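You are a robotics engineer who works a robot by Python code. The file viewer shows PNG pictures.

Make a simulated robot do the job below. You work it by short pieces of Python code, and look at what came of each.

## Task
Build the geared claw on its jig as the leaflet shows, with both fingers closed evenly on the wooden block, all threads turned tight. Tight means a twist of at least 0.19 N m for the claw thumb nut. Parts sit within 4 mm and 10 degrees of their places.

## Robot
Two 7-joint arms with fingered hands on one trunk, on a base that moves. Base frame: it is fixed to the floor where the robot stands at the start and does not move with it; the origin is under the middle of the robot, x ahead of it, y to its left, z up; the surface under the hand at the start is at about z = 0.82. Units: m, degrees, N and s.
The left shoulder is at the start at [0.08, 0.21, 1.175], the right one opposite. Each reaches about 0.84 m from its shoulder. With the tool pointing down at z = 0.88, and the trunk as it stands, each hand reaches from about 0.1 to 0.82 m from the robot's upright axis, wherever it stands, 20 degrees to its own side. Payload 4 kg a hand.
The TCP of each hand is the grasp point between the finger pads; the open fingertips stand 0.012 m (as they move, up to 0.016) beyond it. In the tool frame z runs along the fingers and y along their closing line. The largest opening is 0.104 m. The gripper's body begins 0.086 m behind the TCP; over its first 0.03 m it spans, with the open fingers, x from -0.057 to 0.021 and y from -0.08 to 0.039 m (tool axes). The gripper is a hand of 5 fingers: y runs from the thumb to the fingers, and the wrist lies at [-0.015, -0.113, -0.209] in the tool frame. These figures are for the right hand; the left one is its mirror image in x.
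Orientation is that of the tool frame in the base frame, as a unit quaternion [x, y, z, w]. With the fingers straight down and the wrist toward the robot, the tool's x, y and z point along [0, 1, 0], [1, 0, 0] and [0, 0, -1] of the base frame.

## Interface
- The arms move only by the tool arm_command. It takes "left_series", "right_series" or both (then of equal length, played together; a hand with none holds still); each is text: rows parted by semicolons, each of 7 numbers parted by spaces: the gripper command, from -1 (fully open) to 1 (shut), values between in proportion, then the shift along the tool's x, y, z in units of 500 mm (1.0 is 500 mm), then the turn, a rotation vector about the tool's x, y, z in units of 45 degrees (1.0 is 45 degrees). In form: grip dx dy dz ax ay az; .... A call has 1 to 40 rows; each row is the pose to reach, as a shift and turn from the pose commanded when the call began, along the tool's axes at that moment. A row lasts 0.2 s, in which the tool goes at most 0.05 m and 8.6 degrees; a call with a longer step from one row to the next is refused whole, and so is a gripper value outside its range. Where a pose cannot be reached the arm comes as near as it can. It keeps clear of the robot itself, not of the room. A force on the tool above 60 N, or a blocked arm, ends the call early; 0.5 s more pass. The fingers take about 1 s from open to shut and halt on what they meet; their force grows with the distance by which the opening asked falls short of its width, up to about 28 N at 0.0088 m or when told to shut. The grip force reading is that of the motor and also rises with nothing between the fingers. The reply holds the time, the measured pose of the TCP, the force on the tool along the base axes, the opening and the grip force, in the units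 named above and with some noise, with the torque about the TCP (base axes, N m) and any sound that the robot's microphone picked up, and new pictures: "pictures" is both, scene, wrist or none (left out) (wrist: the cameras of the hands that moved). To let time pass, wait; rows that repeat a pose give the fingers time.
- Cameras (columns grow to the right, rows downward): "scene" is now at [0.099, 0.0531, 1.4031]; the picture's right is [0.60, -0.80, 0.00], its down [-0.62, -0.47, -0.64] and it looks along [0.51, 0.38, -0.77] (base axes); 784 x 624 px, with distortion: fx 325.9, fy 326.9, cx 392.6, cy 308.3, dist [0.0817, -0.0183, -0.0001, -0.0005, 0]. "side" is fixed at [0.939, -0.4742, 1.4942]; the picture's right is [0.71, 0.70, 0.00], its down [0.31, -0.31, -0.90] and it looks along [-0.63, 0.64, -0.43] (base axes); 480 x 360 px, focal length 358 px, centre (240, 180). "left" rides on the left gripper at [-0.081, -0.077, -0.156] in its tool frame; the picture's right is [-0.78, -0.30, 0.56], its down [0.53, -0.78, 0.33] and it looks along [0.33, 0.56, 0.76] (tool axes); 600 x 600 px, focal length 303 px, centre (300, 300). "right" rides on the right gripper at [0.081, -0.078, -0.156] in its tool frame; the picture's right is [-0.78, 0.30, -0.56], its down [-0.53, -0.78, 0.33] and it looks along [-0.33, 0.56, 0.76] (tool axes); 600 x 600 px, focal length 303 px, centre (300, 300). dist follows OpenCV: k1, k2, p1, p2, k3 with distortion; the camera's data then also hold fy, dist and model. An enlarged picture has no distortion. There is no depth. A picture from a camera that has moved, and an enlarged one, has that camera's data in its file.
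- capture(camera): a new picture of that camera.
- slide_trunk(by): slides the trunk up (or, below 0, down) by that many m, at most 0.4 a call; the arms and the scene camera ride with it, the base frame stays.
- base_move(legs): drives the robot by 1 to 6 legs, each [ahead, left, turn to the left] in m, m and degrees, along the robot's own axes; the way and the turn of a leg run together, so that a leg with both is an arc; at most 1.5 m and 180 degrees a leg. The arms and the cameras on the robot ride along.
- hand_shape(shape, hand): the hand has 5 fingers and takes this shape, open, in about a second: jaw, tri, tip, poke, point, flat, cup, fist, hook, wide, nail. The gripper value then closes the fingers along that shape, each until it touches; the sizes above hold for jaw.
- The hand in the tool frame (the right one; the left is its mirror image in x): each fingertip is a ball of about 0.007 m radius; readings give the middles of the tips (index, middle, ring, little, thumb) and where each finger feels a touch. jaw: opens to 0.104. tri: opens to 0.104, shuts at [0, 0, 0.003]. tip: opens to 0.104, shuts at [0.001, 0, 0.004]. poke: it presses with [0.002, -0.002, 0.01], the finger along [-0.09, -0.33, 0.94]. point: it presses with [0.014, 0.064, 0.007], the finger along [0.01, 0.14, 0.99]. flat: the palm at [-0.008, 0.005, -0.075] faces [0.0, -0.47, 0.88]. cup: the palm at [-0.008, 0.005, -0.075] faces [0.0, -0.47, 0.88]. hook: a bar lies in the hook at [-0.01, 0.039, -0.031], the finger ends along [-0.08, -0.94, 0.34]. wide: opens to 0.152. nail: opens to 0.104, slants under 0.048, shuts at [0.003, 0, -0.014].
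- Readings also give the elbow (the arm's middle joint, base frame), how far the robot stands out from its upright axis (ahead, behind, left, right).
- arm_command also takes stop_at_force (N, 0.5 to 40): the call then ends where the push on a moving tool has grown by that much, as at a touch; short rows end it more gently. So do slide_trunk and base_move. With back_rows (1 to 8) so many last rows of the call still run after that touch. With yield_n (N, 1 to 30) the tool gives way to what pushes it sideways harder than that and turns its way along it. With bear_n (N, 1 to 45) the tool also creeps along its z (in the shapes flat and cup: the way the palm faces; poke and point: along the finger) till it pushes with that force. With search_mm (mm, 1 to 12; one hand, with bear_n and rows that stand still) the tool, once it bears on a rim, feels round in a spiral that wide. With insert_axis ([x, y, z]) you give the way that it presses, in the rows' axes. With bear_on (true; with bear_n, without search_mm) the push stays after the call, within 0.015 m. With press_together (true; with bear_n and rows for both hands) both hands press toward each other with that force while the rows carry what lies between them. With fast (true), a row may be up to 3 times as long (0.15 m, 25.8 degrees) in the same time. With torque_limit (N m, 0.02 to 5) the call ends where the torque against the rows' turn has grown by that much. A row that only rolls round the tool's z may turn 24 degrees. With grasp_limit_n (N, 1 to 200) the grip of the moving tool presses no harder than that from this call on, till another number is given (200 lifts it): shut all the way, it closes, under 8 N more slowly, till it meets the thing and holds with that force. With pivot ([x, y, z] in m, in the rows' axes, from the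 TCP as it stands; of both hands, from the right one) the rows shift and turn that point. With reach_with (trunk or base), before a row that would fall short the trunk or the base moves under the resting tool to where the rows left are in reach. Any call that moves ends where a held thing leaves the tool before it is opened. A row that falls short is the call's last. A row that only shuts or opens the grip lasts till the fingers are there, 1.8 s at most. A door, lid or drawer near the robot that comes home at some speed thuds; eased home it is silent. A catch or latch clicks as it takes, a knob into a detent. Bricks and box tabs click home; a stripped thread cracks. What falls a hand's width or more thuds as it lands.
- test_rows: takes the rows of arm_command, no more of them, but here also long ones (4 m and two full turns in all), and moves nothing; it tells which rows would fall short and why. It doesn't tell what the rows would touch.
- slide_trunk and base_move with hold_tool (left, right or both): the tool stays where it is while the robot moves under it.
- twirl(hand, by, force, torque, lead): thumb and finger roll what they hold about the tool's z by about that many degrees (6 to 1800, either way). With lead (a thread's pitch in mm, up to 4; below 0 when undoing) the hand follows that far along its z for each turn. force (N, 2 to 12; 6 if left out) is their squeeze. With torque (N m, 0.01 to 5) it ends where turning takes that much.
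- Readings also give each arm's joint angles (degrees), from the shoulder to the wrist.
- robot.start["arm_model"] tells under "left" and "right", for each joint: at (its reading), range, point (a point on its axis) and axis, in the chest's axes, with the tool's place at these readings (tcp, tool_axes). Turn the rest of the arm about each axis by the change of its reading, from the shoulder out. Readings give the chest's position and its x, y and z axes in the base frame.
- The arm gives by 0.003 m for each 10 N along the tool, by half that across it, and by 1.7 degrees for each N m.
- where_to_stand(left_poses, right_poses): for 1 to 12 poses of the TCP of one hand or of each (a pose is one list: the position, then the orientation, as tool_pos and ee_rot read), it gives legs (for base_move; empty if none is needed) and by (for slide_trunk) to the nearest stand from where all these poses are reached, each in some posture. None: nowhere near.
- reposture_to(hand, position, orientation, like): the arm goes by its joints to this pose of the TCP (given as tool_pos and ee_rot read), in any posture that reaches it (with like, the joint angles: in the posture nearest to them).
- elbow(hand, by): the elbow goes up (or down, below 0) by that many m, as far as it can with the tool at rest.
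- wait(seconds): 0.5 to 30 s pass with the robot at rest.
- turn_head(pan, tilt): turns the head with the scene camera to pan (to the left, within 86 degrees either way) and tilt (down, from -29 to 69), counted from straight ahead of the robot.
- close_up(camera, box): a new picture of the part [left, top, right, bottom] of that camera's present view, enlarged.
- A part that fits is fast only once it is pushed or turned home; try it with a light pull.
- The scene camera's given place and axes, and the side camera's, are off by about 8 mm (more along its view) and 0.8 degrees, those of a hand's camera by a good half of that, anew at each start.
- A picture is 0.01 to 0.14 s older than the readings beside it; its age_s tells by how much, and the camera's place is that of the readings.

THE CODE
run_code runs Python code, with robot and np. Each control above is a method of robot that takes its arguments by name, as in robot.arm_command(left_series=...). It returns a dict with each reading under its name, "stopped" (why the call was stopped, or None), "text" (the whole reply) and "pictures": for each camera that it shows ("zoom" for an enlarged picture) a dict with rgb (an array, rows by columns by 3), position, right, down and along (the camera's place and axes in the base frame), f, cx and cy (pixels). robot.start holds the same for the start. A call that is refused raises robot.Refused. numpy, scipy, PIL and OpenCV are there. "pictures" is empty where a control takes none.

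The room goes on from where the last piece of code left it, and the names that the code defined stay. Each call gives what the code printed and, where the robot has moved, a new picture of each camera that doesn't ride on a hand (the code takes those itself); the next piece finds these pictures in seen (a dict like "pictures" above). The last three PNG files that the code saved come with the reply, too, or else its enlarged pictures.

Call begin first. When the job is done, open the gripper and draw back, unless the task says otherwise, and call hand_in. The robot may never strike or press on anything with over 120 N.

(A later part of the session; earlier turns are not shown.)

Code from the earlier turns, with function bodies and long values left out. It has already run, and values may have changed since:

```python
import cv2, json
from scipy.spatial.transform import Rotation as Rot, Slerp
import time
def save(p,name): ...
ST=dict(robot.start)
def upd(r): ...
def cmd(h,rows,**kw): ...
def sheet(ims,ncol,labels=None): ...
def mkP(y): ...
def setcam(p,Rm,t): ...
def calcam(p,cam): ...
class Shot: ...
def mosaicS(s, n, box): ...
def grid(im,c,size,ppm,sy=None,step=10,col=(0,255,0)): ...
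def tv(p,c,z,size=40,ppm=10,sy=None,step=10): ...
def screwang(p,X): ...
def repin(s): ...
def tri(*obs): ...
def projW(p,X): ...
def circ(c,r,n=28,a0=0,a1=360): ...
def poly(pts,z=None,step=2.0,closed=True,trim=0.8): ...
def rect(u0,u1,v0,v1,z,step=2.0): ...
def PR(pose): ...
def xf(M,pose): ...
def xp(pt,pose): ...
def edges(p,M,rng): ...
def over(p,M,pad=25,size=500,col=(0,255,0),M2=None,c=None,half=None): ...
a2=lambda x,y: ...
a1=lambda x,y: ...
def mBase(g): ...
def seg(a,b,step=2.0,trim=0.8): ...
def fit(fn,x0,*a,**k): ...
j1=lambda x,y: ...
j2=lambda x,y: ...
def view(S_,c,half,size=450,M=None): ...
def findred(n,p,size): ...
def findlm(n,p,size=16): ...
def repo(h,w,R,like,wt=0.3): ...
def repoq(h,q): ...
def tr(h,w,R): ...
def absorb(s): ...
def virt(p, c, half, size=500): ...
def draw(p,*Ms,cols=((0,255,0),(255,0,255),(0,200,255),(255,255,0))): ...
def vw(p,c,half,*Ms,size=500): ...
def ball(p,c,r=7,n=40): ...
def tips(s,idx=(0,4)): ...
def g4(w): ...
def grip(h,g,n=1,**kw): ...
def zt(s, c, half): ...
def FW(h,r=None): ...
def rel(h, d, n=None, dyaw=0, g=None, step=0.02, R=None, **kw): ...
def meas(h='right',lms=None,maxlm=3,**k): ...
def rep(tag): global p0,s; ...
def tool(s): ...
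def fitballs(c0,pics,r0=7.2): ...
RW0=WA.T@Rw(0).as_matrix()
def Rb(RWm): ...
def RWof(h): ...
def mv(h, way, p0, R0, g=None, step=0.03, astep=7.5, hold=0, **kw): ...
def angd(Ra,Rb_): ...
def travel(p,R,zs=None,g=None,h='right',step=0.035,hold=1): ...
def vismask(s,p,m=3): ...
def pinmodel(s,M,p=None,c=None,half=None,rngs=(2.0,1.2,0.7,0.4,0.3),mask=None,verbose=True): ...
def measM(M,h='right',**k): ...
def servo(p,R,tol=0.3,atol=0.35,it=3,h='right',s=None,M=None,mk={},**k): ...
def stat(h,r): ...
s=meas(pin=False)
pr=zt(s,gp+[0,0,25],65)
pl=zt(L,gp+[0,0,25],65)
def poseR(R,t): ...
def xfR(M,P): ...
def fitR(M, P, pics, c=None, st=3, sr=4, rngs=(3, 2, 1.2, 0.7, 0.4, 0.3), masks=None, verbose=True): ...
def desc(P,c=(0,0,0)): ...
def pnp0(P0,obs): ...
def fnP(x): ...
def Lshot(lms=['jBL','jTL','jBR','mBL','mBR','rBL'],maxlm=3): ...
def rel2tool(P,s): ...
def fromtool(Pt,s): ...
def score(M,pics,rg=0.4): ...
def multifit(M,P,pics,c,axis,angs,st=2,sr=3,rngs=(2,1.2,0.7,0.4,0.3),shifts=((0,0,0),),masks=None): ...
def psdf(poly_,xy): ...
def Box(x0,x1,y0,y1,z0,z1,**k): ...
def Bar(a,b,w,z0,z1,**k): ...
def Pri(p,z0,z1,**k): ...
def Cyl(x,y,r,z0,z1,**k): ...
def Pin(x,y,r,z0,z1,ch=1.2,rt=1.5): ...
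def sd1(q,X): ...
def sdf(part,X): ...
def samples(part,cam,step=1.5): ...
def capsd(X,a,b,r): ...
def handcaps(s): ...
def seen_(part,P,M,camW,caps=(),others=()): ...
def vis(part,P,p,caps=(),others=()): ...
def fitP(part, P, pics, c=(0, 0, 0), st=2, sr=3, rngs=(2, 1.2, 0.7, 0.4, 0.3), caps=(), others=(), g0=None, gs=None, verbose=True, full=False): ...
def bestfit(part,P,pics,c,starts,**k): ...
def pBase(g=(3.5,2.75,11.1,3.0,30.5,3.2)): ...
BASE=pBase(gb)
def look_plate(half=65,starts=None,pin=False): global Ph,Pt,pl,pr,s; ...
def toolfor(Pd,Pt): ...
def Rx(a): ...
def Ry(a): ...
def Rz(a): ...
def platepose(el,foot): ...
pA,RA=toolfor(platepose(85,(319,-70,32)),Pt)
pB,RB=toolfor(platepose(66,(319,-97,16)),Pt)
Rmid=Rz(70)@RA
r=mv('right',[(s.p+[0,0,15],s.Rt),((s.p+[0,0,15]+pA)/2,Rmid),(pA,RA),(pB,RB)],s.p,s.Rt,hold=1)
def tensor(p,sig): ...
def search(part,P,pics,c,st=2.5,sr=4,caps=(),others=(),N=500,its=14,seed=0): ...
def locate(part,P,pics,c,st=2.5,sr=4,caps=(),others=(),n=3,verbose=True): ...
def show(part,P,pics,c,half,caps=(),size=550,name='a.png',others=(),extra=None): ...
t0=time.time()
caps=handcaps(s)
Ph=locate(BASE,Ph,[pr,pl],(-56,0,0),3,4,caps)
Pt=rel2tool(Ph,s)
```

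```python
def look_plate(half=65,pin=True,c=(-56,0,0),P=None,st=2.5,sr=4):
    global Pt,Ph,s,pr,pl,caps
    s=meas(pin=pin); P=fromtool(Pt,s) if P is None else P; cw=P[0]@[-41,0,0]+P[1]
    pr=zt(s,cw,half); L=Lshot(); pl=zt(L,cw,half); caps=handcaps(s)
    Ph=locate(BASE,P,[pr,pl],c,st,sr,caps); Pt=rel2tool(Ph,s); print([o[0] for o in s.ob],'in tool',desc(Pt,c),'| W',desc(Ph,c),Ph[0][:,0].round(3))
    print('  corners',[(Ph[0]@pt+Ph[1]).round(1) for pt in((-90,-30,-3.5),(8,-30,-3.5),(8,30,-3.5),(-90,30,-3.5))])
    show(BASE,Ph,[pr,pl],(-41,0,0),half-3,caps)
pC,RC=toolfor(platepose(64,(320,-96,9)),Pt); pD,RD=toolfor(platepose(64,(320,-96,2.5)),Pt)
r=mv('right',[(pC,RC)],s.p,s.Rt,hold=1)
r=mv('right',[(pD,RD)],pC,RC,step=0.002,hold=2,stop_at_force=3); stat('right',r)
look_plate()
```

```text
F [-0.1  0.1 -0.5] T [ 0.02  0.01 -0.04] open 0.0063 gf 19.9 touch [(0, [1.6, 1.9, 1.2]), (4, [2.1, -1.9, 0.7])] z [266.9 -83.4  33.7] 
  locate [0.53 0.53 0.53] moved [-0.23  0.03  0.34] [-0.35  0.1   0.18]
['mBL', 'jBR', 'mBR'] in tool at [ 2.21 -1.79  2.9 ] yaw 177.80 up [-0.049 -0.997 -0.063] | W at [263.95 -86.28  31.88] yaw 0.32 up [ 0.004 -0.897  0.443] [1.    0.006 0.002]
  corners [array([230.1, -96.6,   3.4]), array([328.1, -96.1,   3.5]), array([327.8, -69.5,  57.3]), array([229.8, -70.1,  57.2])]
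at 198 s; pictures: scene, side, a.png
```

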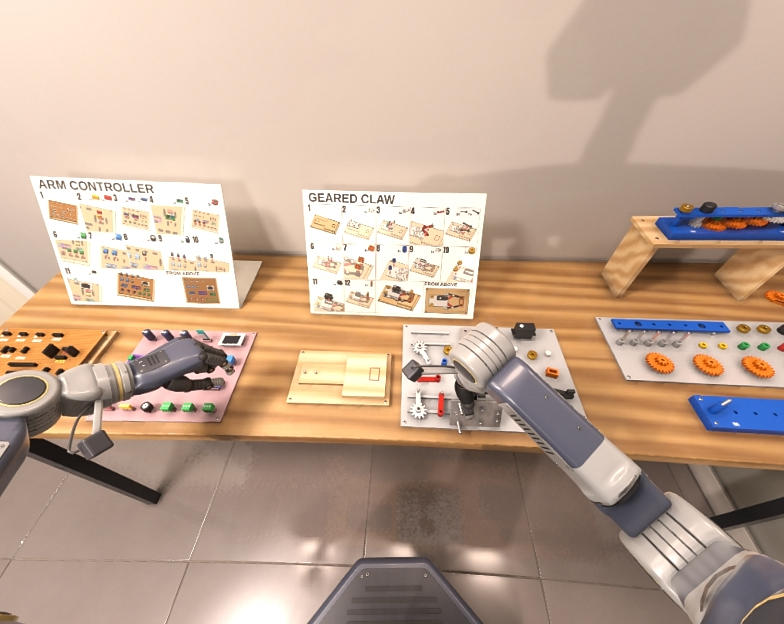

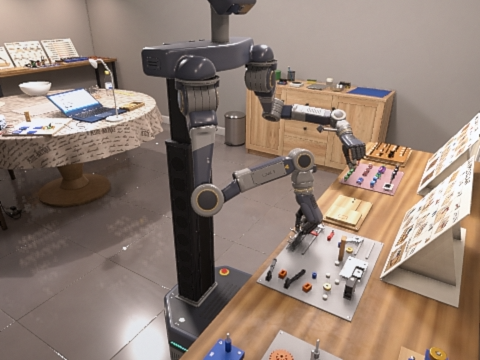

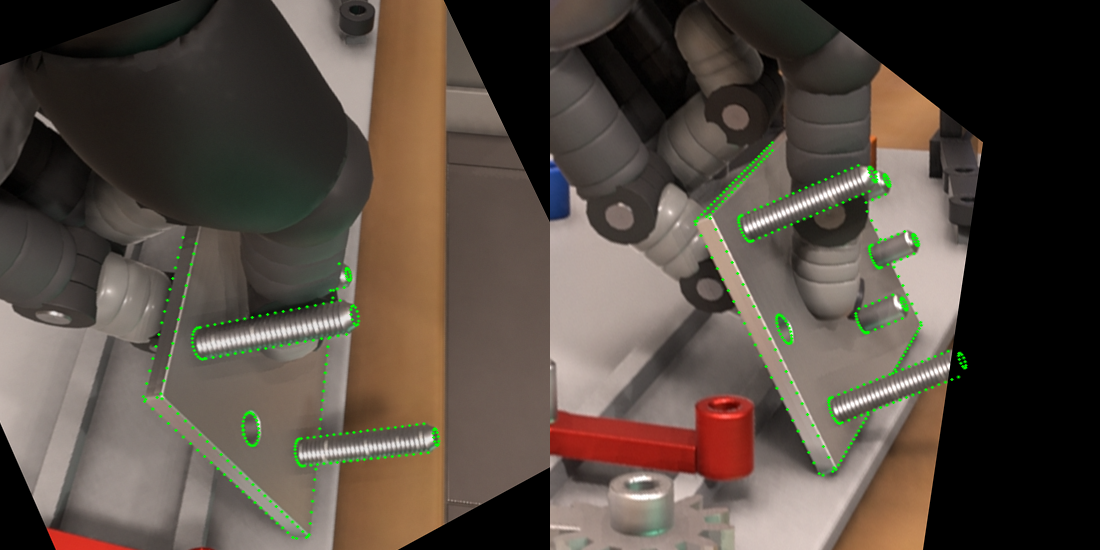

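```python
def rowsfrom(keys,p0,R0):
    # keys: (W pos, W rot, grip) one per row
    return [[g,*(R0.T@(np.array(p)-p0)/500),*(np.degrees(Rot.from_matrix(R0.T@R).as_rotvec())/45)] for p,R,g in keys]
def slerp(Ra,Rb_,t): return Rot.from_rotvec(Rot.from_matrix(Rb_@Ra.T).as_rotvec()*t).as_matrix()@Ra
ib0=s.p+s.Rt@np.array([1,8.8,5]); print(ib0)
keys=[]
for k in range(1,9):
    t=k/8; w=3.5+t*27.5; R=slerp(s.Rt,RW0,t); ib=ib0+(np.array([265,-55,27.5])-ib0)*t
    keys.append((ib-R@np.array([0.5,w/2+7,5]),R,g4(w)))
print([k[0].round(1) for k in keys])
rows=rowsfrom(keys,s.p,s.Rt); r=cmd('right',rows+[rows[-1]]*2,stop_at_force=8); stat('right',r)
look_plate(P=platepose(40,(320,-96,3.5)),c=(-41,-30,0),st=(2,3,1),sr=(7,2,2))
```

```text
[265.8476 -77.2357  26.1682]
[array([265.2, -82.6,  34.6]), array([265.3, -81.9,  34.8]), array([265.3, -81.2,  34.9]), array([265.4, -80.5,  34.8]), array([265.4, -79.8,  34.5]), array([265.5, -79. ,  34. ]), array([265.5, -78.3,  33.4]), array([265.5, -77.5,  32.5])]
  F [-0.   0.   0.3] T [-0.03  0.01 -0.01] open 0.0323 gf 0.0 touch [] z [264.7 -75.8  32. ] 
  locate [0.56 0.56 0.23] moved [ 0.62 -4.34  0.05] [-0.98 -0.32  2.98]
['mBL', 'jBR', 'rBR'] in tool at [-14.75 -25.34  25.83] yaw 177.01 up [-0.025 -0.627 -0.778] | W at [ 279.62 -102.59    6.23] yaw 2.98 up [ 0.029 -0.629  0.777] [0.999 0.052 0.005]
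  corners [array([ 230.6, -102.9,    3.3]), array([328.5, -97.8,   3.8]), array([325.8, -51.3,  41.5]), array([228. , -56.4,  41. ])]
at 200 s; pictures: scene, side, a.png
```

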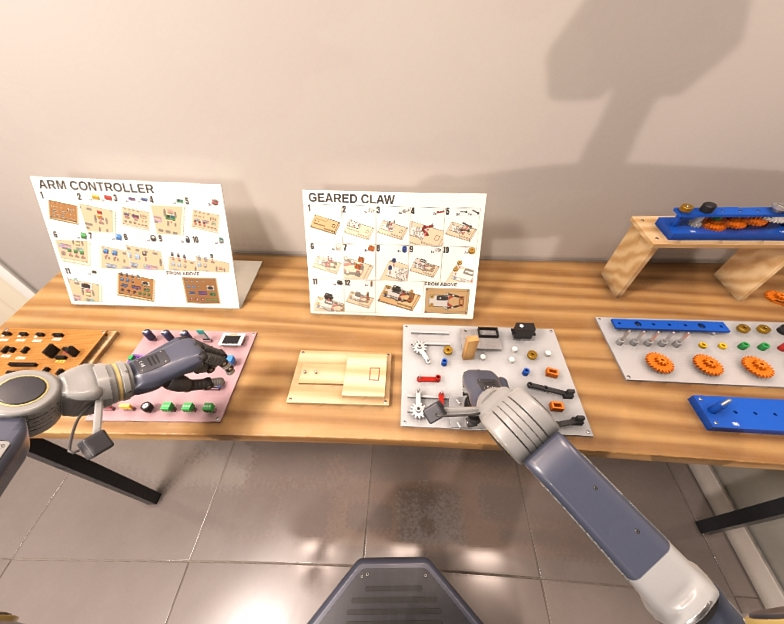

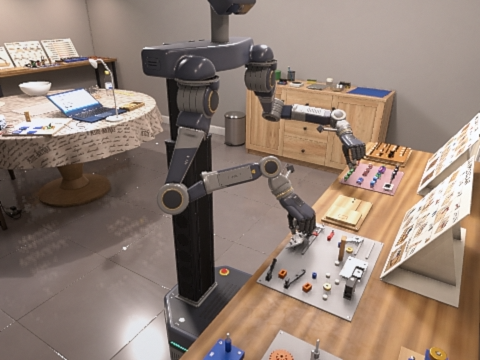

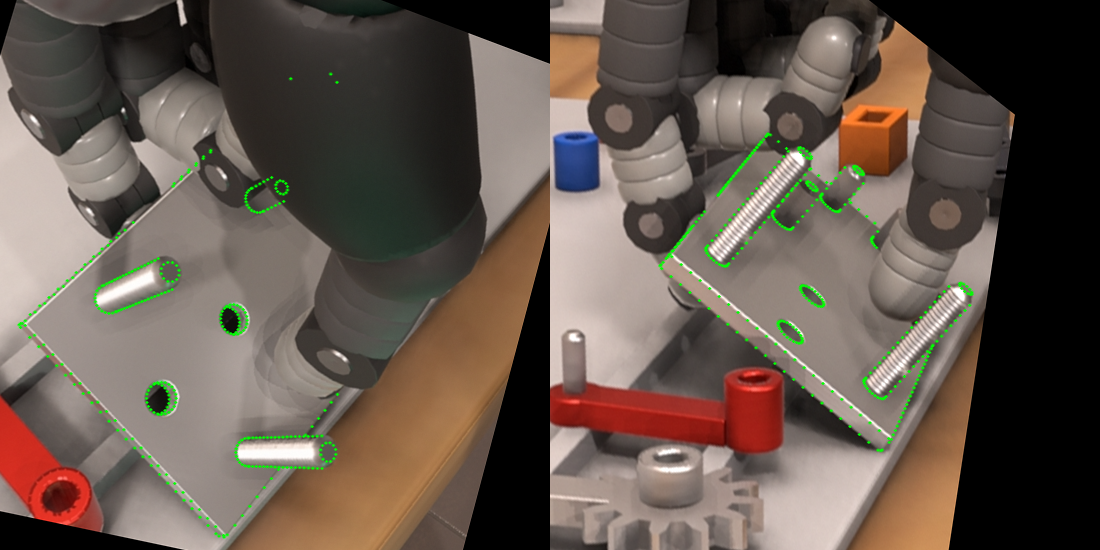

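```python
ib0=s.p+s.Rt@np.array([0.5,22.5,5]); print(ib0)
path=np.array([ib0[1:],(-47,22.5),(-41,19),(-36,16.5),(-32,14.8),(-26,14.5)]); L_=np.r_[0,np.cumsum(np.linalg.norm(np.diff(path,axis=0),axis=1))]
keys=[]; n=13
for k in range(1,n+1):
    t=k/n; w=31+t*42; ib=np.array([265.5,np.interp(t*L_[-1],L_,path[:,0]),np.interp(t*L_[-1],L_,path[:,1])])
    keys.append((ib-RW0@np.array([0.5,w/2+7,5]),RW0,g4(w))); print(ib.round(1),'thumb V %.1f'%(ib[1]-w-14.5),end='; ')
rows=rowsfrom(keys,s.p,s.Rt); r=cmd('right',rows+[rows[-1]]*3,stop_at_force=6); stat('right',r)
look_plate(P=(Rz(2),np.array([320,-70,13.5])),c=(-41,0,0),st=(3,5,1),sr=(4,2,4))
```

```text
[264.4874 -54.7943  27.2402]
[265.5 -52.7  26. ] thumb V -101.4; [265.5 -50.6  24.7] thumb V -102.5; [265.5 -48.5  23.4] thumb V -103.7; [265.5 -46.4  22.1] thumb V -104.8; [265.5 -44.2  20.9] thumb V -105.9; [265.5 -42.1  19.7] thumb V -107.0; [265.5 -40.   18.5] thumb V -108.1; [265.5 -37.8  17.4] thumb V -109.1; [265.5 -35.5  16.3] thumb V -110.1; [265.5 -33.3  15.3] thumb V -111.1; [265.5 -30.9  14.7] thumb V -112.0; [265.5 -28.5  14.6] thumb V -112.7; [265.5 -26.   14.5] thumb V -113.5;   F [-0.2  0.5 -0.2] T [-0.02 -0.01  0.01] open 0.0752 gf 0.1 touch [] z [266.7 -69.5  18.7] 
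  locate [0.49 0.49 0.15] moved [ 0.08 -4.63  0.64] [-0.03 -0.41  1.56]
['mBL', 'jBR', 'rBR'] in tool at [-12.58  -5.28   5.38] yaw 176.42 up [ 0.003  0.002 -1.   ] | W at [279.1  -76.06  14.14] yaw 3.56 up [-0.007  0.     1.   ] [0.998 0.062 0.007]
  corners [array([ 232.1, -109.1,   10.3]), array([ 329.9, -103. ,   11. ]), array([326.2, -43.1,  11. ]), array([228.4, -49.2,  10.3])]
at 203 s; pictures: scene, side, a.png
```

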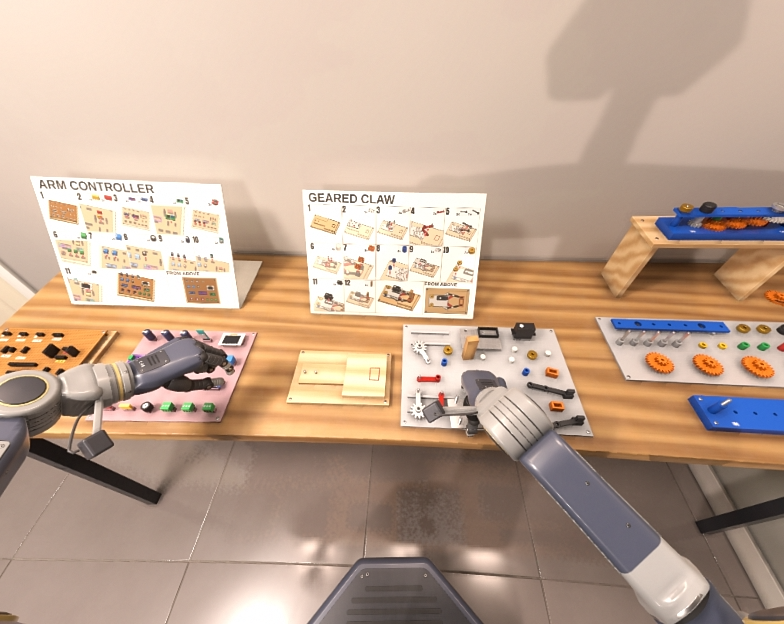

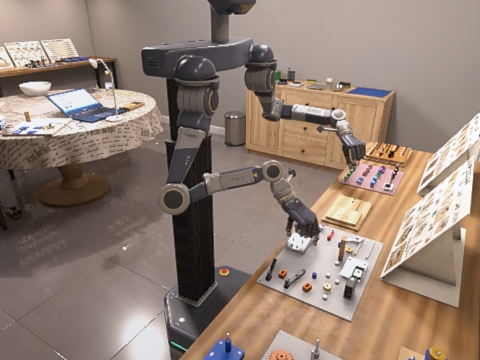

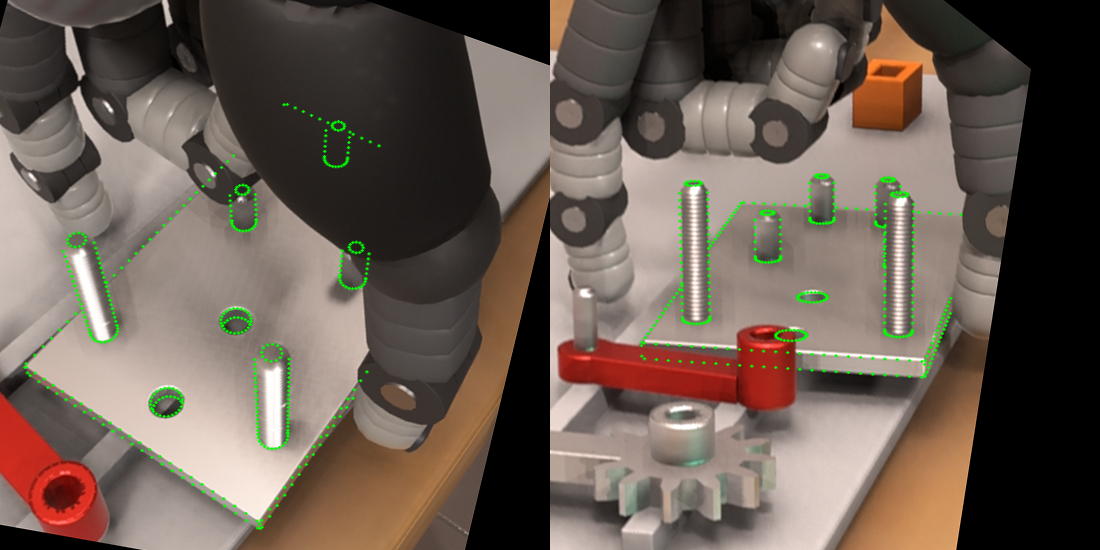

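```python
Rg=Rx(1.2)@RW0
def ballsW(p,R,w): return p+R@np.array([0,w/2+7,5.2]),p+R@np.array([0,-w/2-7.5,3.8])
p1=np.array([276.5,-72,17.3]); print(ballsW(p1,Rg,74))
r=mv('right',[(s.p+[0,-2.5,0],Rg),(p1,Rg)],s.p,s.Rt,step=0.004,hold=1,stop_at_force=4); stat('right',r)
r=mv('right',[(p1+[0,10,0],Rg)],p1,Rg,step=0.002,hold=1,stop_at_force=4); stat('right',r)
r=rel('right',[0,-5,0],n=2,hold=1); stat('right',r)
look_plate(P=(Rz(2),np.array([320,-68,13.9])),c=(-41,0,0),st=(2,3,0.5),sr=(1,1,3)); print(s.p)
```

```text
(array([276.5   , -27.9007,  13.0226]), array([ 276.5   , -116.4107,   12.5689]))
  F [ 0.4 -0.3 -0.3] T [-0.02  0.04 -0.01] open 0.0752 gf 0.1 touch [] z [275.1 -69.8  16.6] 
  F [-0.  -0.9 -0.2] T [-0.01  0.   -0.02] open 0.0748 gf 0.0 touch [] z [276.9 -60.2  16.3] 
  F [ 0.3 -0.2 -0.4] T [-0.01  0.    0.01] open 0.0749 gf 0.0 touch [] z [276.9 -66.3  16.6] 
  locate [0.5 0.5 0.5] moved [-0.42  1.39  0.11] [-0.07 -0.2   2.2 ]
['mBL', 'rBR', 'rTR'] in tool at [-1.94 -1.47  3.02] yaw 175.79 up [ 0.001  0.02  -1.   ] | W at [278.6  -68.04  14.01] yaw 4.20 up [-0.004  0.001  1.   ] [0.997 0.073 0.003]
  corners [array([ 231.9, -101.5,   10.4]), array([329.7, -94.4,  10.7]), array([325.3, -34.5,  10.6]), array([227.6, -41.7,  10.3])]
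[276.6605 -66.6252  17.0489]
at 207 s; pictures: scene, side, a.png
```

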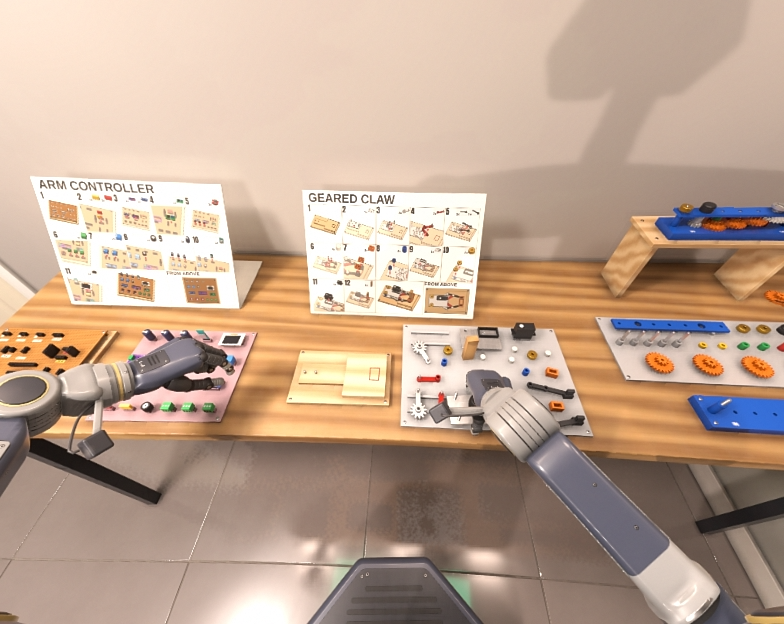

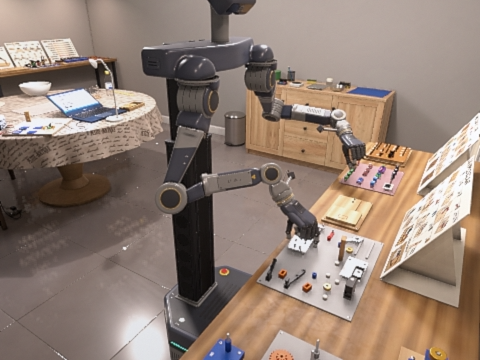

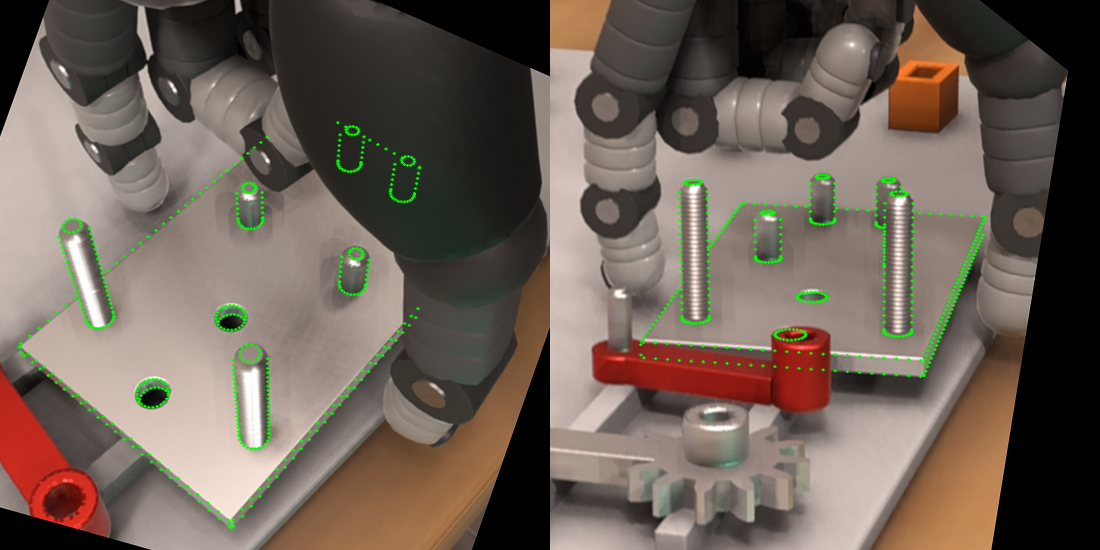

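```python
Rg=Rz(4.2)@Rx(1.2)@RW0
pg=Ph[0]@np.array([-42.5,0.3,0])+Ph[1]; pg[2]=16.2
r=mv('right',[(pg,Rg)],s.p,s.Rt,g=g4(68),step=0.002,hold=3,stop_at_force=3); stat('right',r)
s=meas(); print(s.p-pg,angd(Rg,s.Rt))
r=grip('right',1,1,grasp_limit_n=5); r=grip('right',1,2); stat('right',r); print(r['right_fingertips'])
look_plate(P=Ph,c=(-41,0,0),st=(1,1,0.5),sr=(1,1,1))
L=Lshot(); ims=[]
for t in tips(s):
    t=t+[0,0,-0.8]; a=zt(s,t,20); b=zt(L,t,20); x=fitballs(t,[a,b]); print('  ball in plate',(Ph[0].T@(x[:3]-Ph[1])).round(2),x[3].round(2))
    ims+=[vw(p,t,16,ball(p,x[:3],x[3]),vis(BASE,Ph,p),size=330) for p in(a,b)]
save(sheet(ims,4),'a.png')
```

```text
F [-0.4 -0.2  0.2] T [ 0.01 -0.01  0.02] open 0.0663 gf 0.0 touch [] z [276.  -66.5  15.8] 
[-0.3672  0.0913  0.633 ] [ 0.2108  0.0278 -0.0398]
  F [ 0.1  0.3 -0.1] T [0.01 0.03 0.01] open 0.0565 gf 5.1 touch [(0, [-0.2, 27.6, 4.2]), (4, [-0.4, -31.7, 2.9])] z [276.  -66.4  15.8] 
[[0.0002, 0.0332, 0.004], [-0.0079, -0.0042, -0.0557], [-0.0248, -0.0061, -0.0632], [-0.0358, -0.0079, -0.0685], [0.0005, -0.0382, 0.0037]]
  locate [0.54 0.54 0.3 ] moved [ 0.17 -1.55  0.12] [ 0.27 -0.16 -0.28]
['mBL', 'jBR', 'rBR'] in tool at [-1.96 -2.07  2.66] yaw -179.67 up [ 0.006  0.014 -1.   ] | W at [278.78 -69.59  14.13] yaw 3.92 up [-0.006 -0.003  1.   ] [0.998 0.068 0.007]
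  corners [array([ 232. , -102.9,   10.2]), array([329.7, -96.2,  10.9]), array([325.6, -36.3,  11. ]), array([227.9, -43. ,  10.4])]
  ball in plate [-42.12  35.28  -2.05] 7.16
  ball in plate [-43.37 -36.09  -2.87] 7.5
at 210 s; pictures: scene, side, a.png
```

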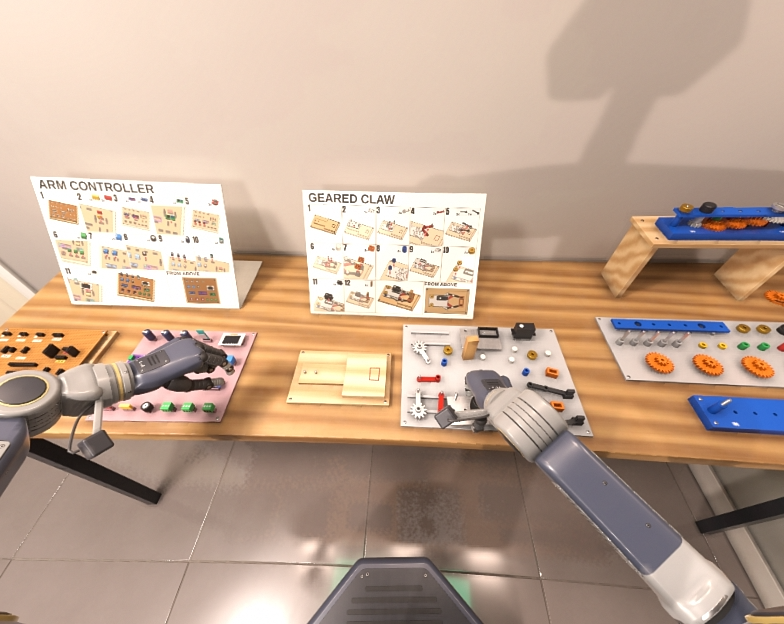

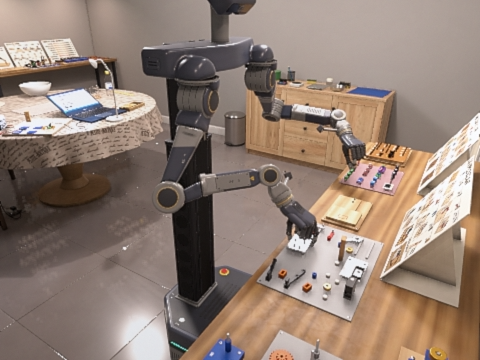

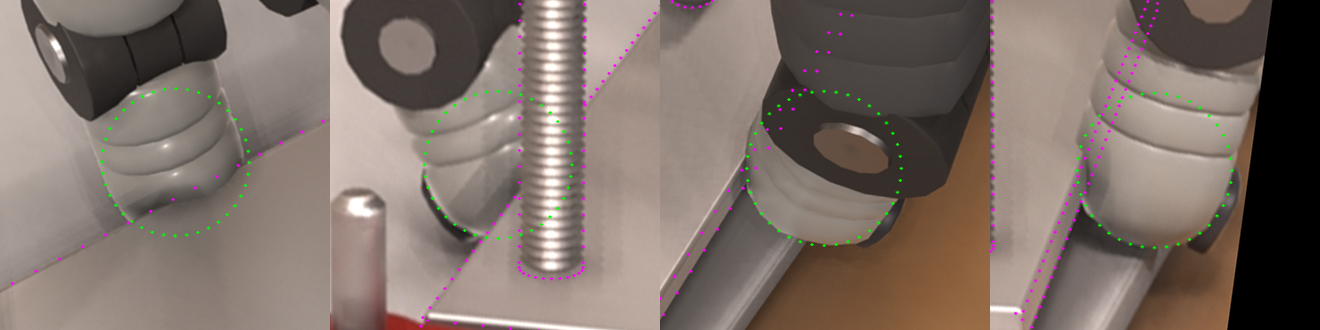

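```python
r=rel('right',[0,0,8],n=3,hold=2); stat('right',r)
look_plate(c=(-42,0,0),st=1,sr=(3,4,1))
```

```text
F [-0.2 -0.1 -0.6] T [-0.02 -0.01  0.03] open 0.0565 gf 5.1 touch [(0, [0.5, 27.5, 4.1]), (4, [-0.8, -31.6, 2.1])] z [276.7 -66.8  25.1] 
  locate [0.54 0.54 0.53] moved [-0.29 -0.28  0.38] [ 0.44 -2.49 -0.37]
['mBL', 'jBR', 'rBR'] in tool at [-0.64 -2.32  2.28] yaw -179.33 up [ 0.05   0.01  -0.999] | W at [277.75 -69.85  21.86] yaw 3.51 up [-0.047 -0.011  0.999] [0.997 0.061 0.047]
  corners [array([ 231.9, -102.7,   15.8]), array([329.6, -96.7,  20.5]), array([325.9, -36.8,  21. ]), array([228.2, -42.8,  16.3])]
at 211 s; pictures: scene, side, a.png
```

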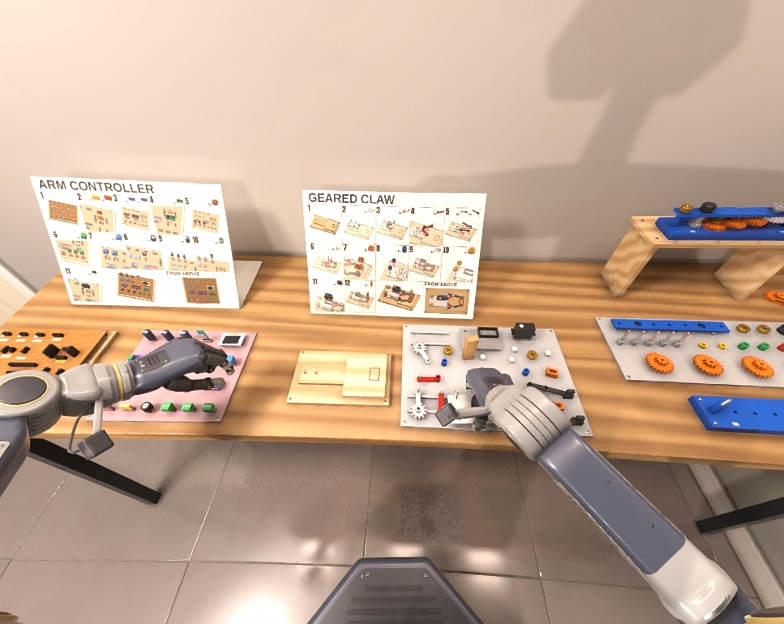

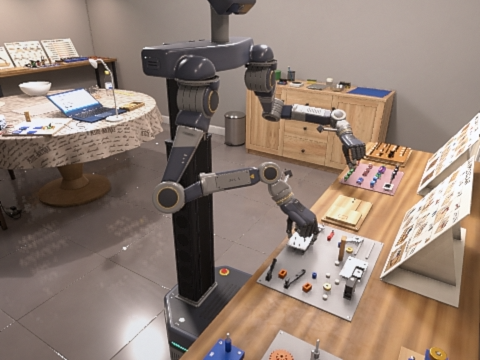

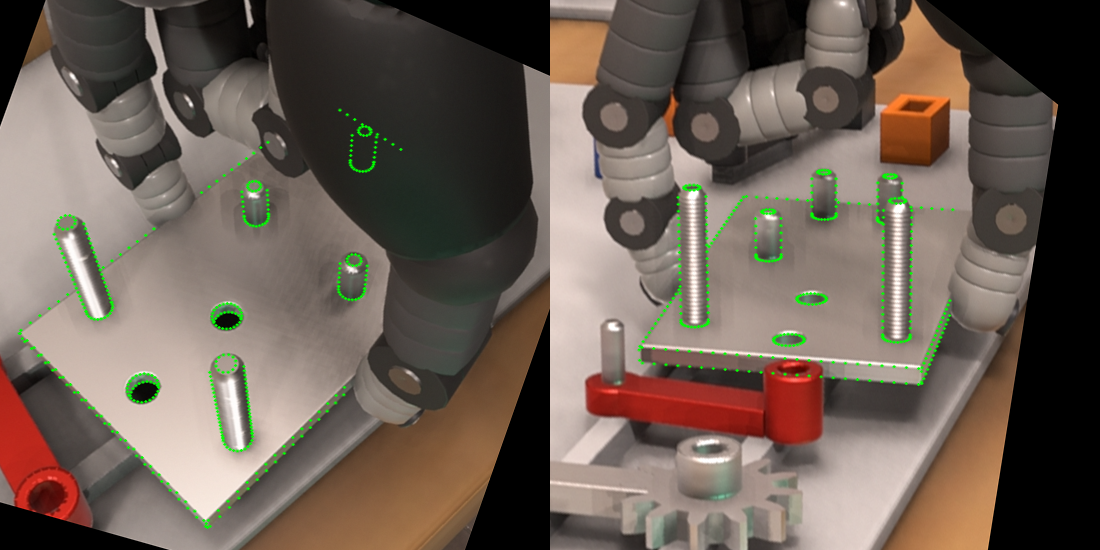

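```python
r=upd(robot.wait(seconds=1.0)); stat('right',r)
look_plate(c=(-42,0,0),st=1,sr=(1,3,1))
```

```text
F [-0.   0.3 -0.9] T [ 0.    0.01 -0.01] open 0.0565 gf 5.2 touch [(0, [0.0, 28.4, 3.6]), (4, [-0.3, -32.1, 2.5])] z [276.7 -66.9  25. ] 
  locate [0.55 0.55 0.55] moved [-0.01 -0.    0.02] [ 0.02 -0.14 -0.  ]
['mBL', 'jBR', 'rBR'] in tool at [-0.64 -2.32  2.26] yaw -179.33 up [ 0.053  0.01  -0.999] | W at [277.68 -69.87  21.76] yaw 3.52 up [-0.049 -0.011  0.999] [0.997 0.061 0.05 ]
  corners [array([ 231.9, -102.7,   15.6]), array([329.6, -96.7,  20.5]), array([325.8, -36.8,  21. ]), array([228.1, -42.8,  16.1])]
at 212 s; pictures: scene, side, a.png
```

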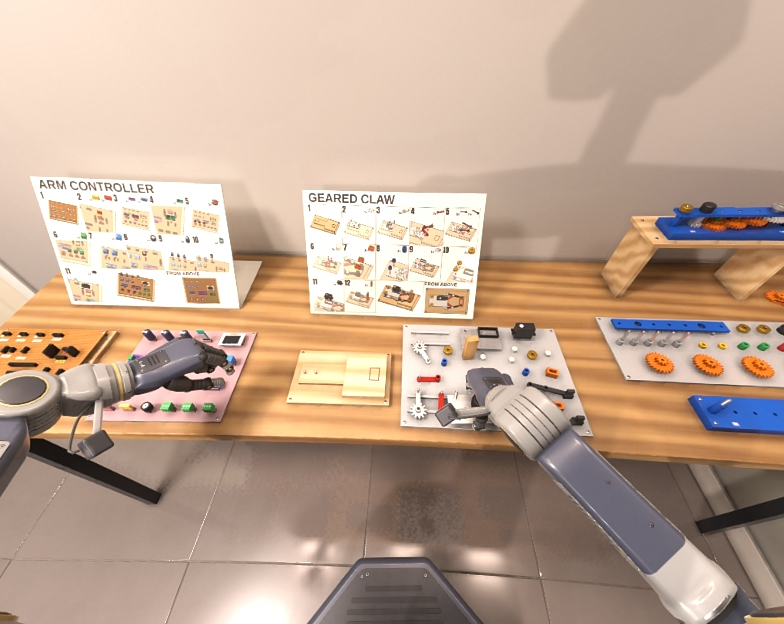

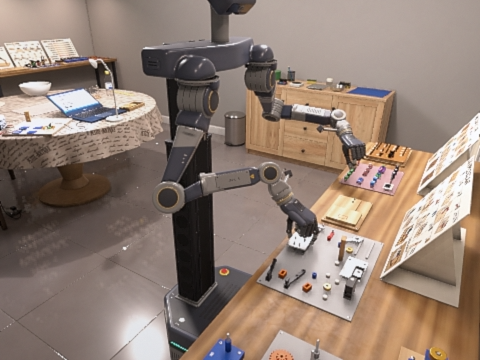

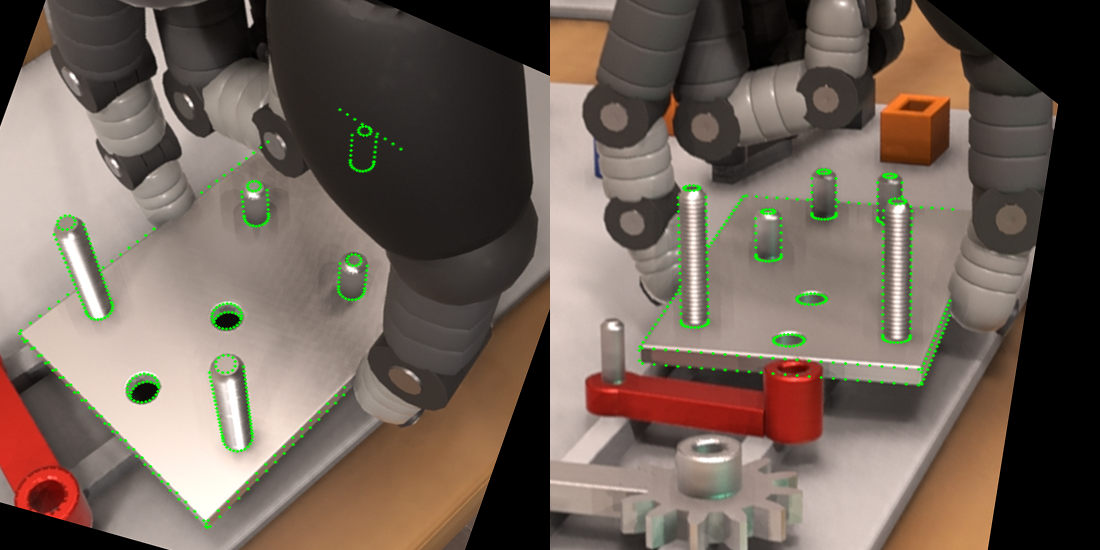

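```python
I3=np.eye(3)
p2,R2=toolfor((I3,np.array([0,0,48.])),Pt); p3,R3=toolfor((I3,np.array([0,0,30.5])),Pt)
r=mv('right',[(s.p+[0,0,28],s.Rt),(np.r_[p2[:2],s.p[2]+28],R2),(p3,R3)],s.p,s.Rt,step=0.022,hold=2); stat('right',r)
look_plate(c=(-68,0,0),st=1,sr=(1,3,1))
```

```text
F [-0.2  0.8 -1.2] T [-0.01 -0.03  0.05] open 0.0543 gf 5.0 touch [(0, [-0.3, 29.1, 3.7]), (4, [-0.1, -32.4, 2.9])] z [-42.7   1.6  33.3] 
  locate [0.61 0.61 0.61] moved [ 0.47  0.01 -1.28] [-0.68 -2.26  0.55]
['jTL', 'rBL', 'rBR'] in tool at [24.79 -2.03  4.88] yaw -179.92 up [ 0.092  0.022 -0.996] | W at [-67.09  -0.99  29.73] yaw 0.78 up [-0.039  0.01   0.999] [0.999 0.014 0.038]
  corners [array([-88.5, -31.3,  25.7]), array([  9.4, -30. ,  29.5]), array([ 8.6, 30. , 28.8]), array([-89.3,  28.7,  25.1])]
at 216 s; pictures: scene, side, a.png
```

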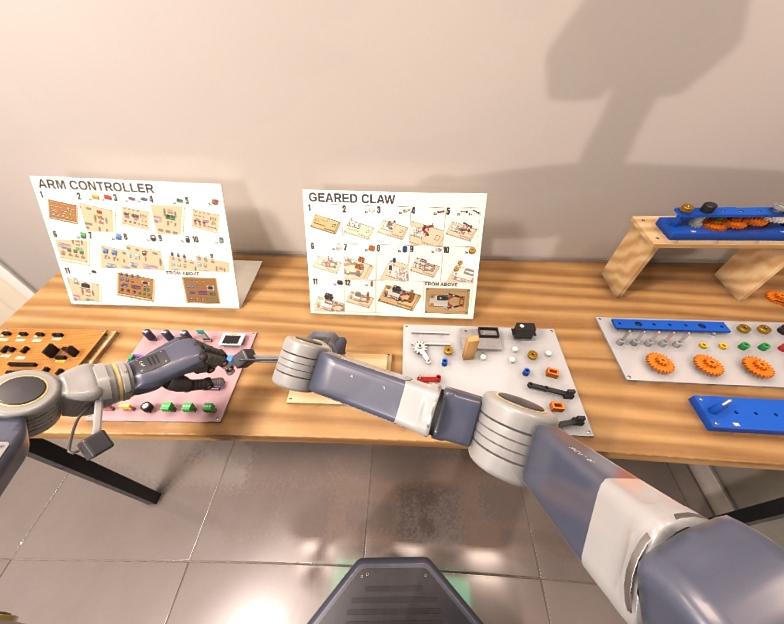

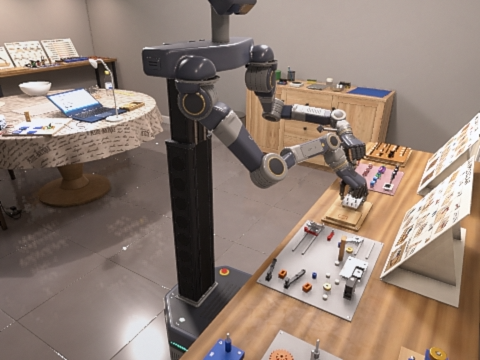

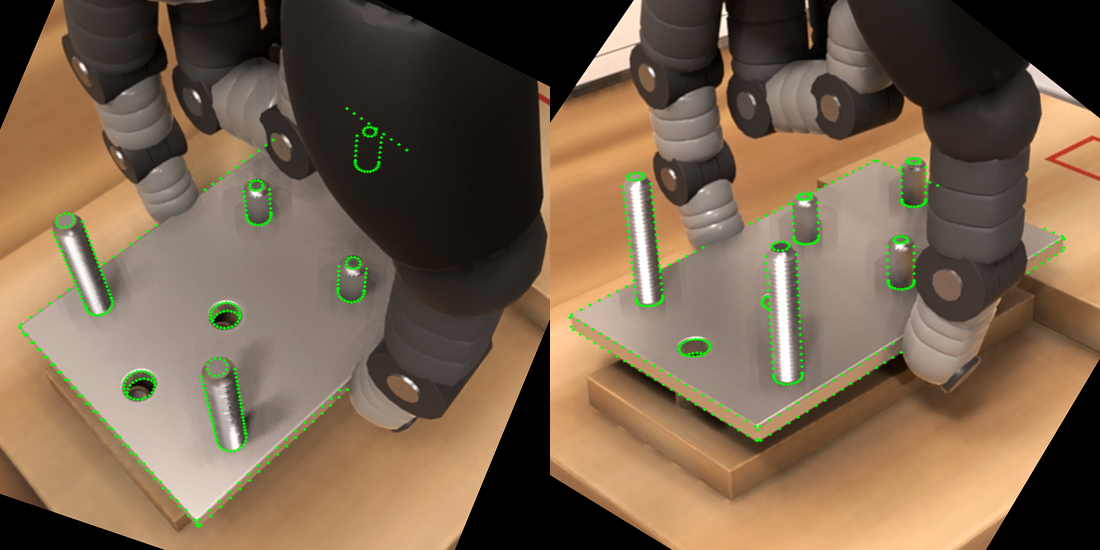

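```python
for i in range(3):
    p3,R3=toolfor((Ry(-0.5),np.array([-0.1,0,29.3])),Pt)
    r=mv('right',[(p3,R3)],s.p,s.Rt,hold=1)
    look_plate(c=(-68,0,0),st=1,sr=(1,2,1))
    e=[(Ph[0]@[u,0,-3.5]+Ph[1]-[u,0,0])[:2] for u in(-80,-56)]; print('hole errors',np.round(e,2))
    if np.abs(e).max()<0.35: break
if np.abs(e).max()<0.5:
    r=mv('right',[(s.p+[-np.mean(e,0)[0],-np.mean(e,0)[1],-9.2],s.Rt)],s.p,s.Rt,step=0.0015,hold=2,stop_at_force=2.5); stat('right',r)
    look_plate(c=(-68,0,0),st=1.5,sr=(1,3,1))
```

```text
locate [0.61 0.61 0.61] moved [-0.01 -0.02 -0.01] [-0.09 -0.05 -0.01]
['jBL', 'jTL', 'rBL'] in tool at [24.8  -2.05  4.89] yaw -179.92 up [ 0.093  0.023 -0.995] | W at [-68.11   0.5   28.72] yaw -0.05 up [-0.012 -0.001  1.   ] [ 1.    -0.001  0.012]
  corners [array([-90.1, -29.5,  24.9]), array([  7.9, -29.6,  26.1]), array([ 8. , 30.4, 26.2]), array([-90. ,  30.5,  25. ])]
hole errors [[-0.07  0.52]
 [-0.07  0.49]]
  locate [0.61 0.61 0.61] moved [ 0.   -0.    0.07] [ 0.03  0.15 -0.  ]
['jBL', 'jTL', 'rBL'] in tool at [24.8  -2.05  4.82] yaw -179.91 up [ 0.09   0.023 -0.996] | W at [-68.1    0.49  28.85] yaw -0.06 up [-0.01  -0.001  1.   ] [ 1.    -0.001  0.01 ]
  corners [array([-90.1, -29.5,  25.1]), array([  7.9, -29.6,  26. ]), array([ 8. , 30.4, 26.1]), array([-90. ,  30.5,  25.2])]
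hole errors [[-0.07  0.51]
 [-0.07  0.48]]
  locate [0.62 0.62 0.62] moved [-0.46  0.34  0.07] [ 0.08  0.22 -0.91]
['jBL', 'jTL', 'rBL'] in tool at [25.27 -1.71  4.8 ] yaw -178.99 up [ 0.086  0.022 -0.996] | W at [-68.69   0.84  29.15] yaw -0.97 up [ 0.002 -0.001  1.   ] [ 1.    -0.017 -0.002]
  corners [array([-91.2, -28.8,  25.6]), array([  6.8, -30.4,  25.5]), array([ 7.8, 29.5, 25.6]), array([-90.2,  31.2,  25.7])]
hole errors [[-0.69  1.05]
 [-0.7   0.64]]
at 218 s; pictures: scene, side, a.png
```

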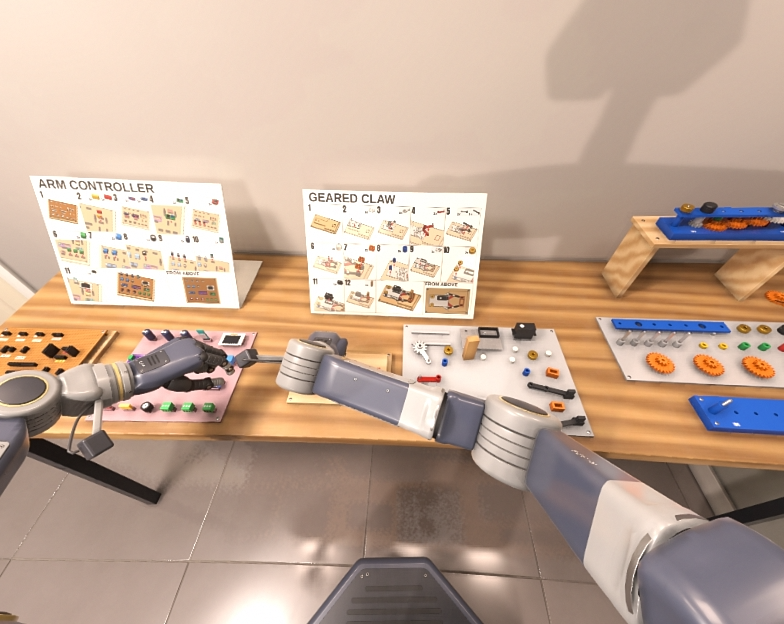

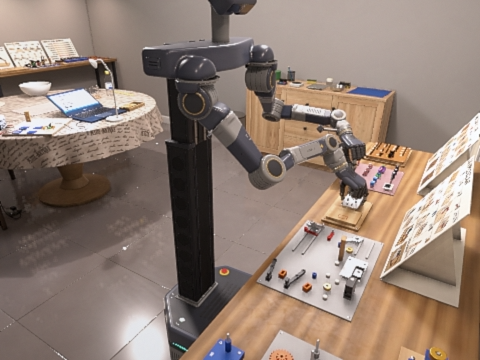

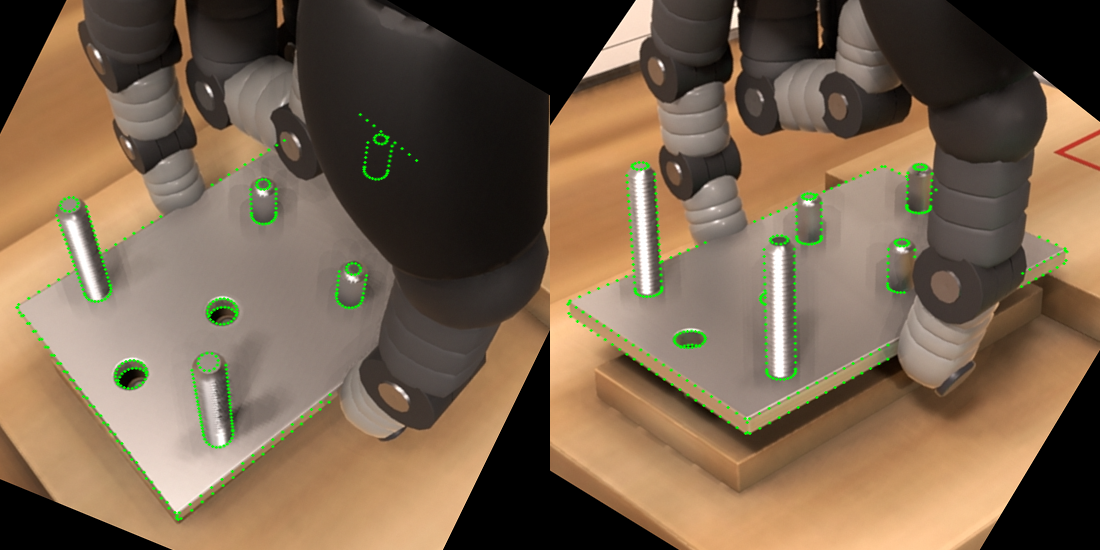

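```python
def bounce(p,R,s,up=3.5,h='right',**k):
    return mv(h,[(np.array(p)+[0,0,up],R),(np.array(p)+[0,0,up],R),(np.array(p)+[0,0,up/2],R),(p,R)],s.p,s.Rt,hold=1,**k)
r=bounce(s.p,s.Rt,s); look_plate(c=(-68,0,0),st=1,sr=(1,2,1))
for i in range(3):
    e=[(Ph[0]@[u,0,-3.5]+Ph[1]-[u,0,0])[:2] for u in(-80,-56)]; print('hole errors',np.round(e,2))
    if np.abs(e).max()<0.35 or i==2: break
    p3,R3=toolfor((Ry(-0.5),np.array([-0.1,0,29.3])),Pt)
    r=bounce(p3,R3,s); look_plate(c=(-68,0,0),st=1,sr=(1,2,1))
```

```text
locate [0.61 0.61 0.61] moved [ 0.28 -0.13 -0.17] [ 0.23 -0.12  0.52]
['jBL', 'jTL', 'rBL'] in tool at [24.98 -1.84  4.94] yaw -179.51 up [ 0.088  0.018 -0.996] | W at [-68.42   0.83  28.92] yaw -0.47 up [-0.001 -0.005  1.   ] [ 1.    -0.008  0.001]
  corners [array([-90.7, -29. ,  25.3]), array([  7.3, -29.8,  25.3]), array([ 7.8, 30.2, 25.6]), array([-90.2,  31. ,  25.6])]
hole errors [[-0.42  0.95]
 [-0.42  0.75]]
  locate [0.61 0.61 0.61] moved [ 0.01  0.01 -0.18] [ 0.05 -0.33 -0.01]
['jBL', 'jTL', 'rBL'] in tool at [24.96 -1.83  5.12] yaw -179.50 up [ 0.094  0.017 -0.995] | W at [-67.89   0.05  29.11] yaw 0.04 up [-0.016  0.004  1.   ] [1.    0.001 0.016]
  corners [array([-89.8, -30. ,  25.4]), array([  8.2, -29.9,  26.9]), array([ 8.1, 30.1, 26.7]), array([-89.9,  30. ,  25.1])]
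hole errors [[0.17 0.03]
 [0.16 0.05]]
at 221 s; pictures: scene, side, a.png
```

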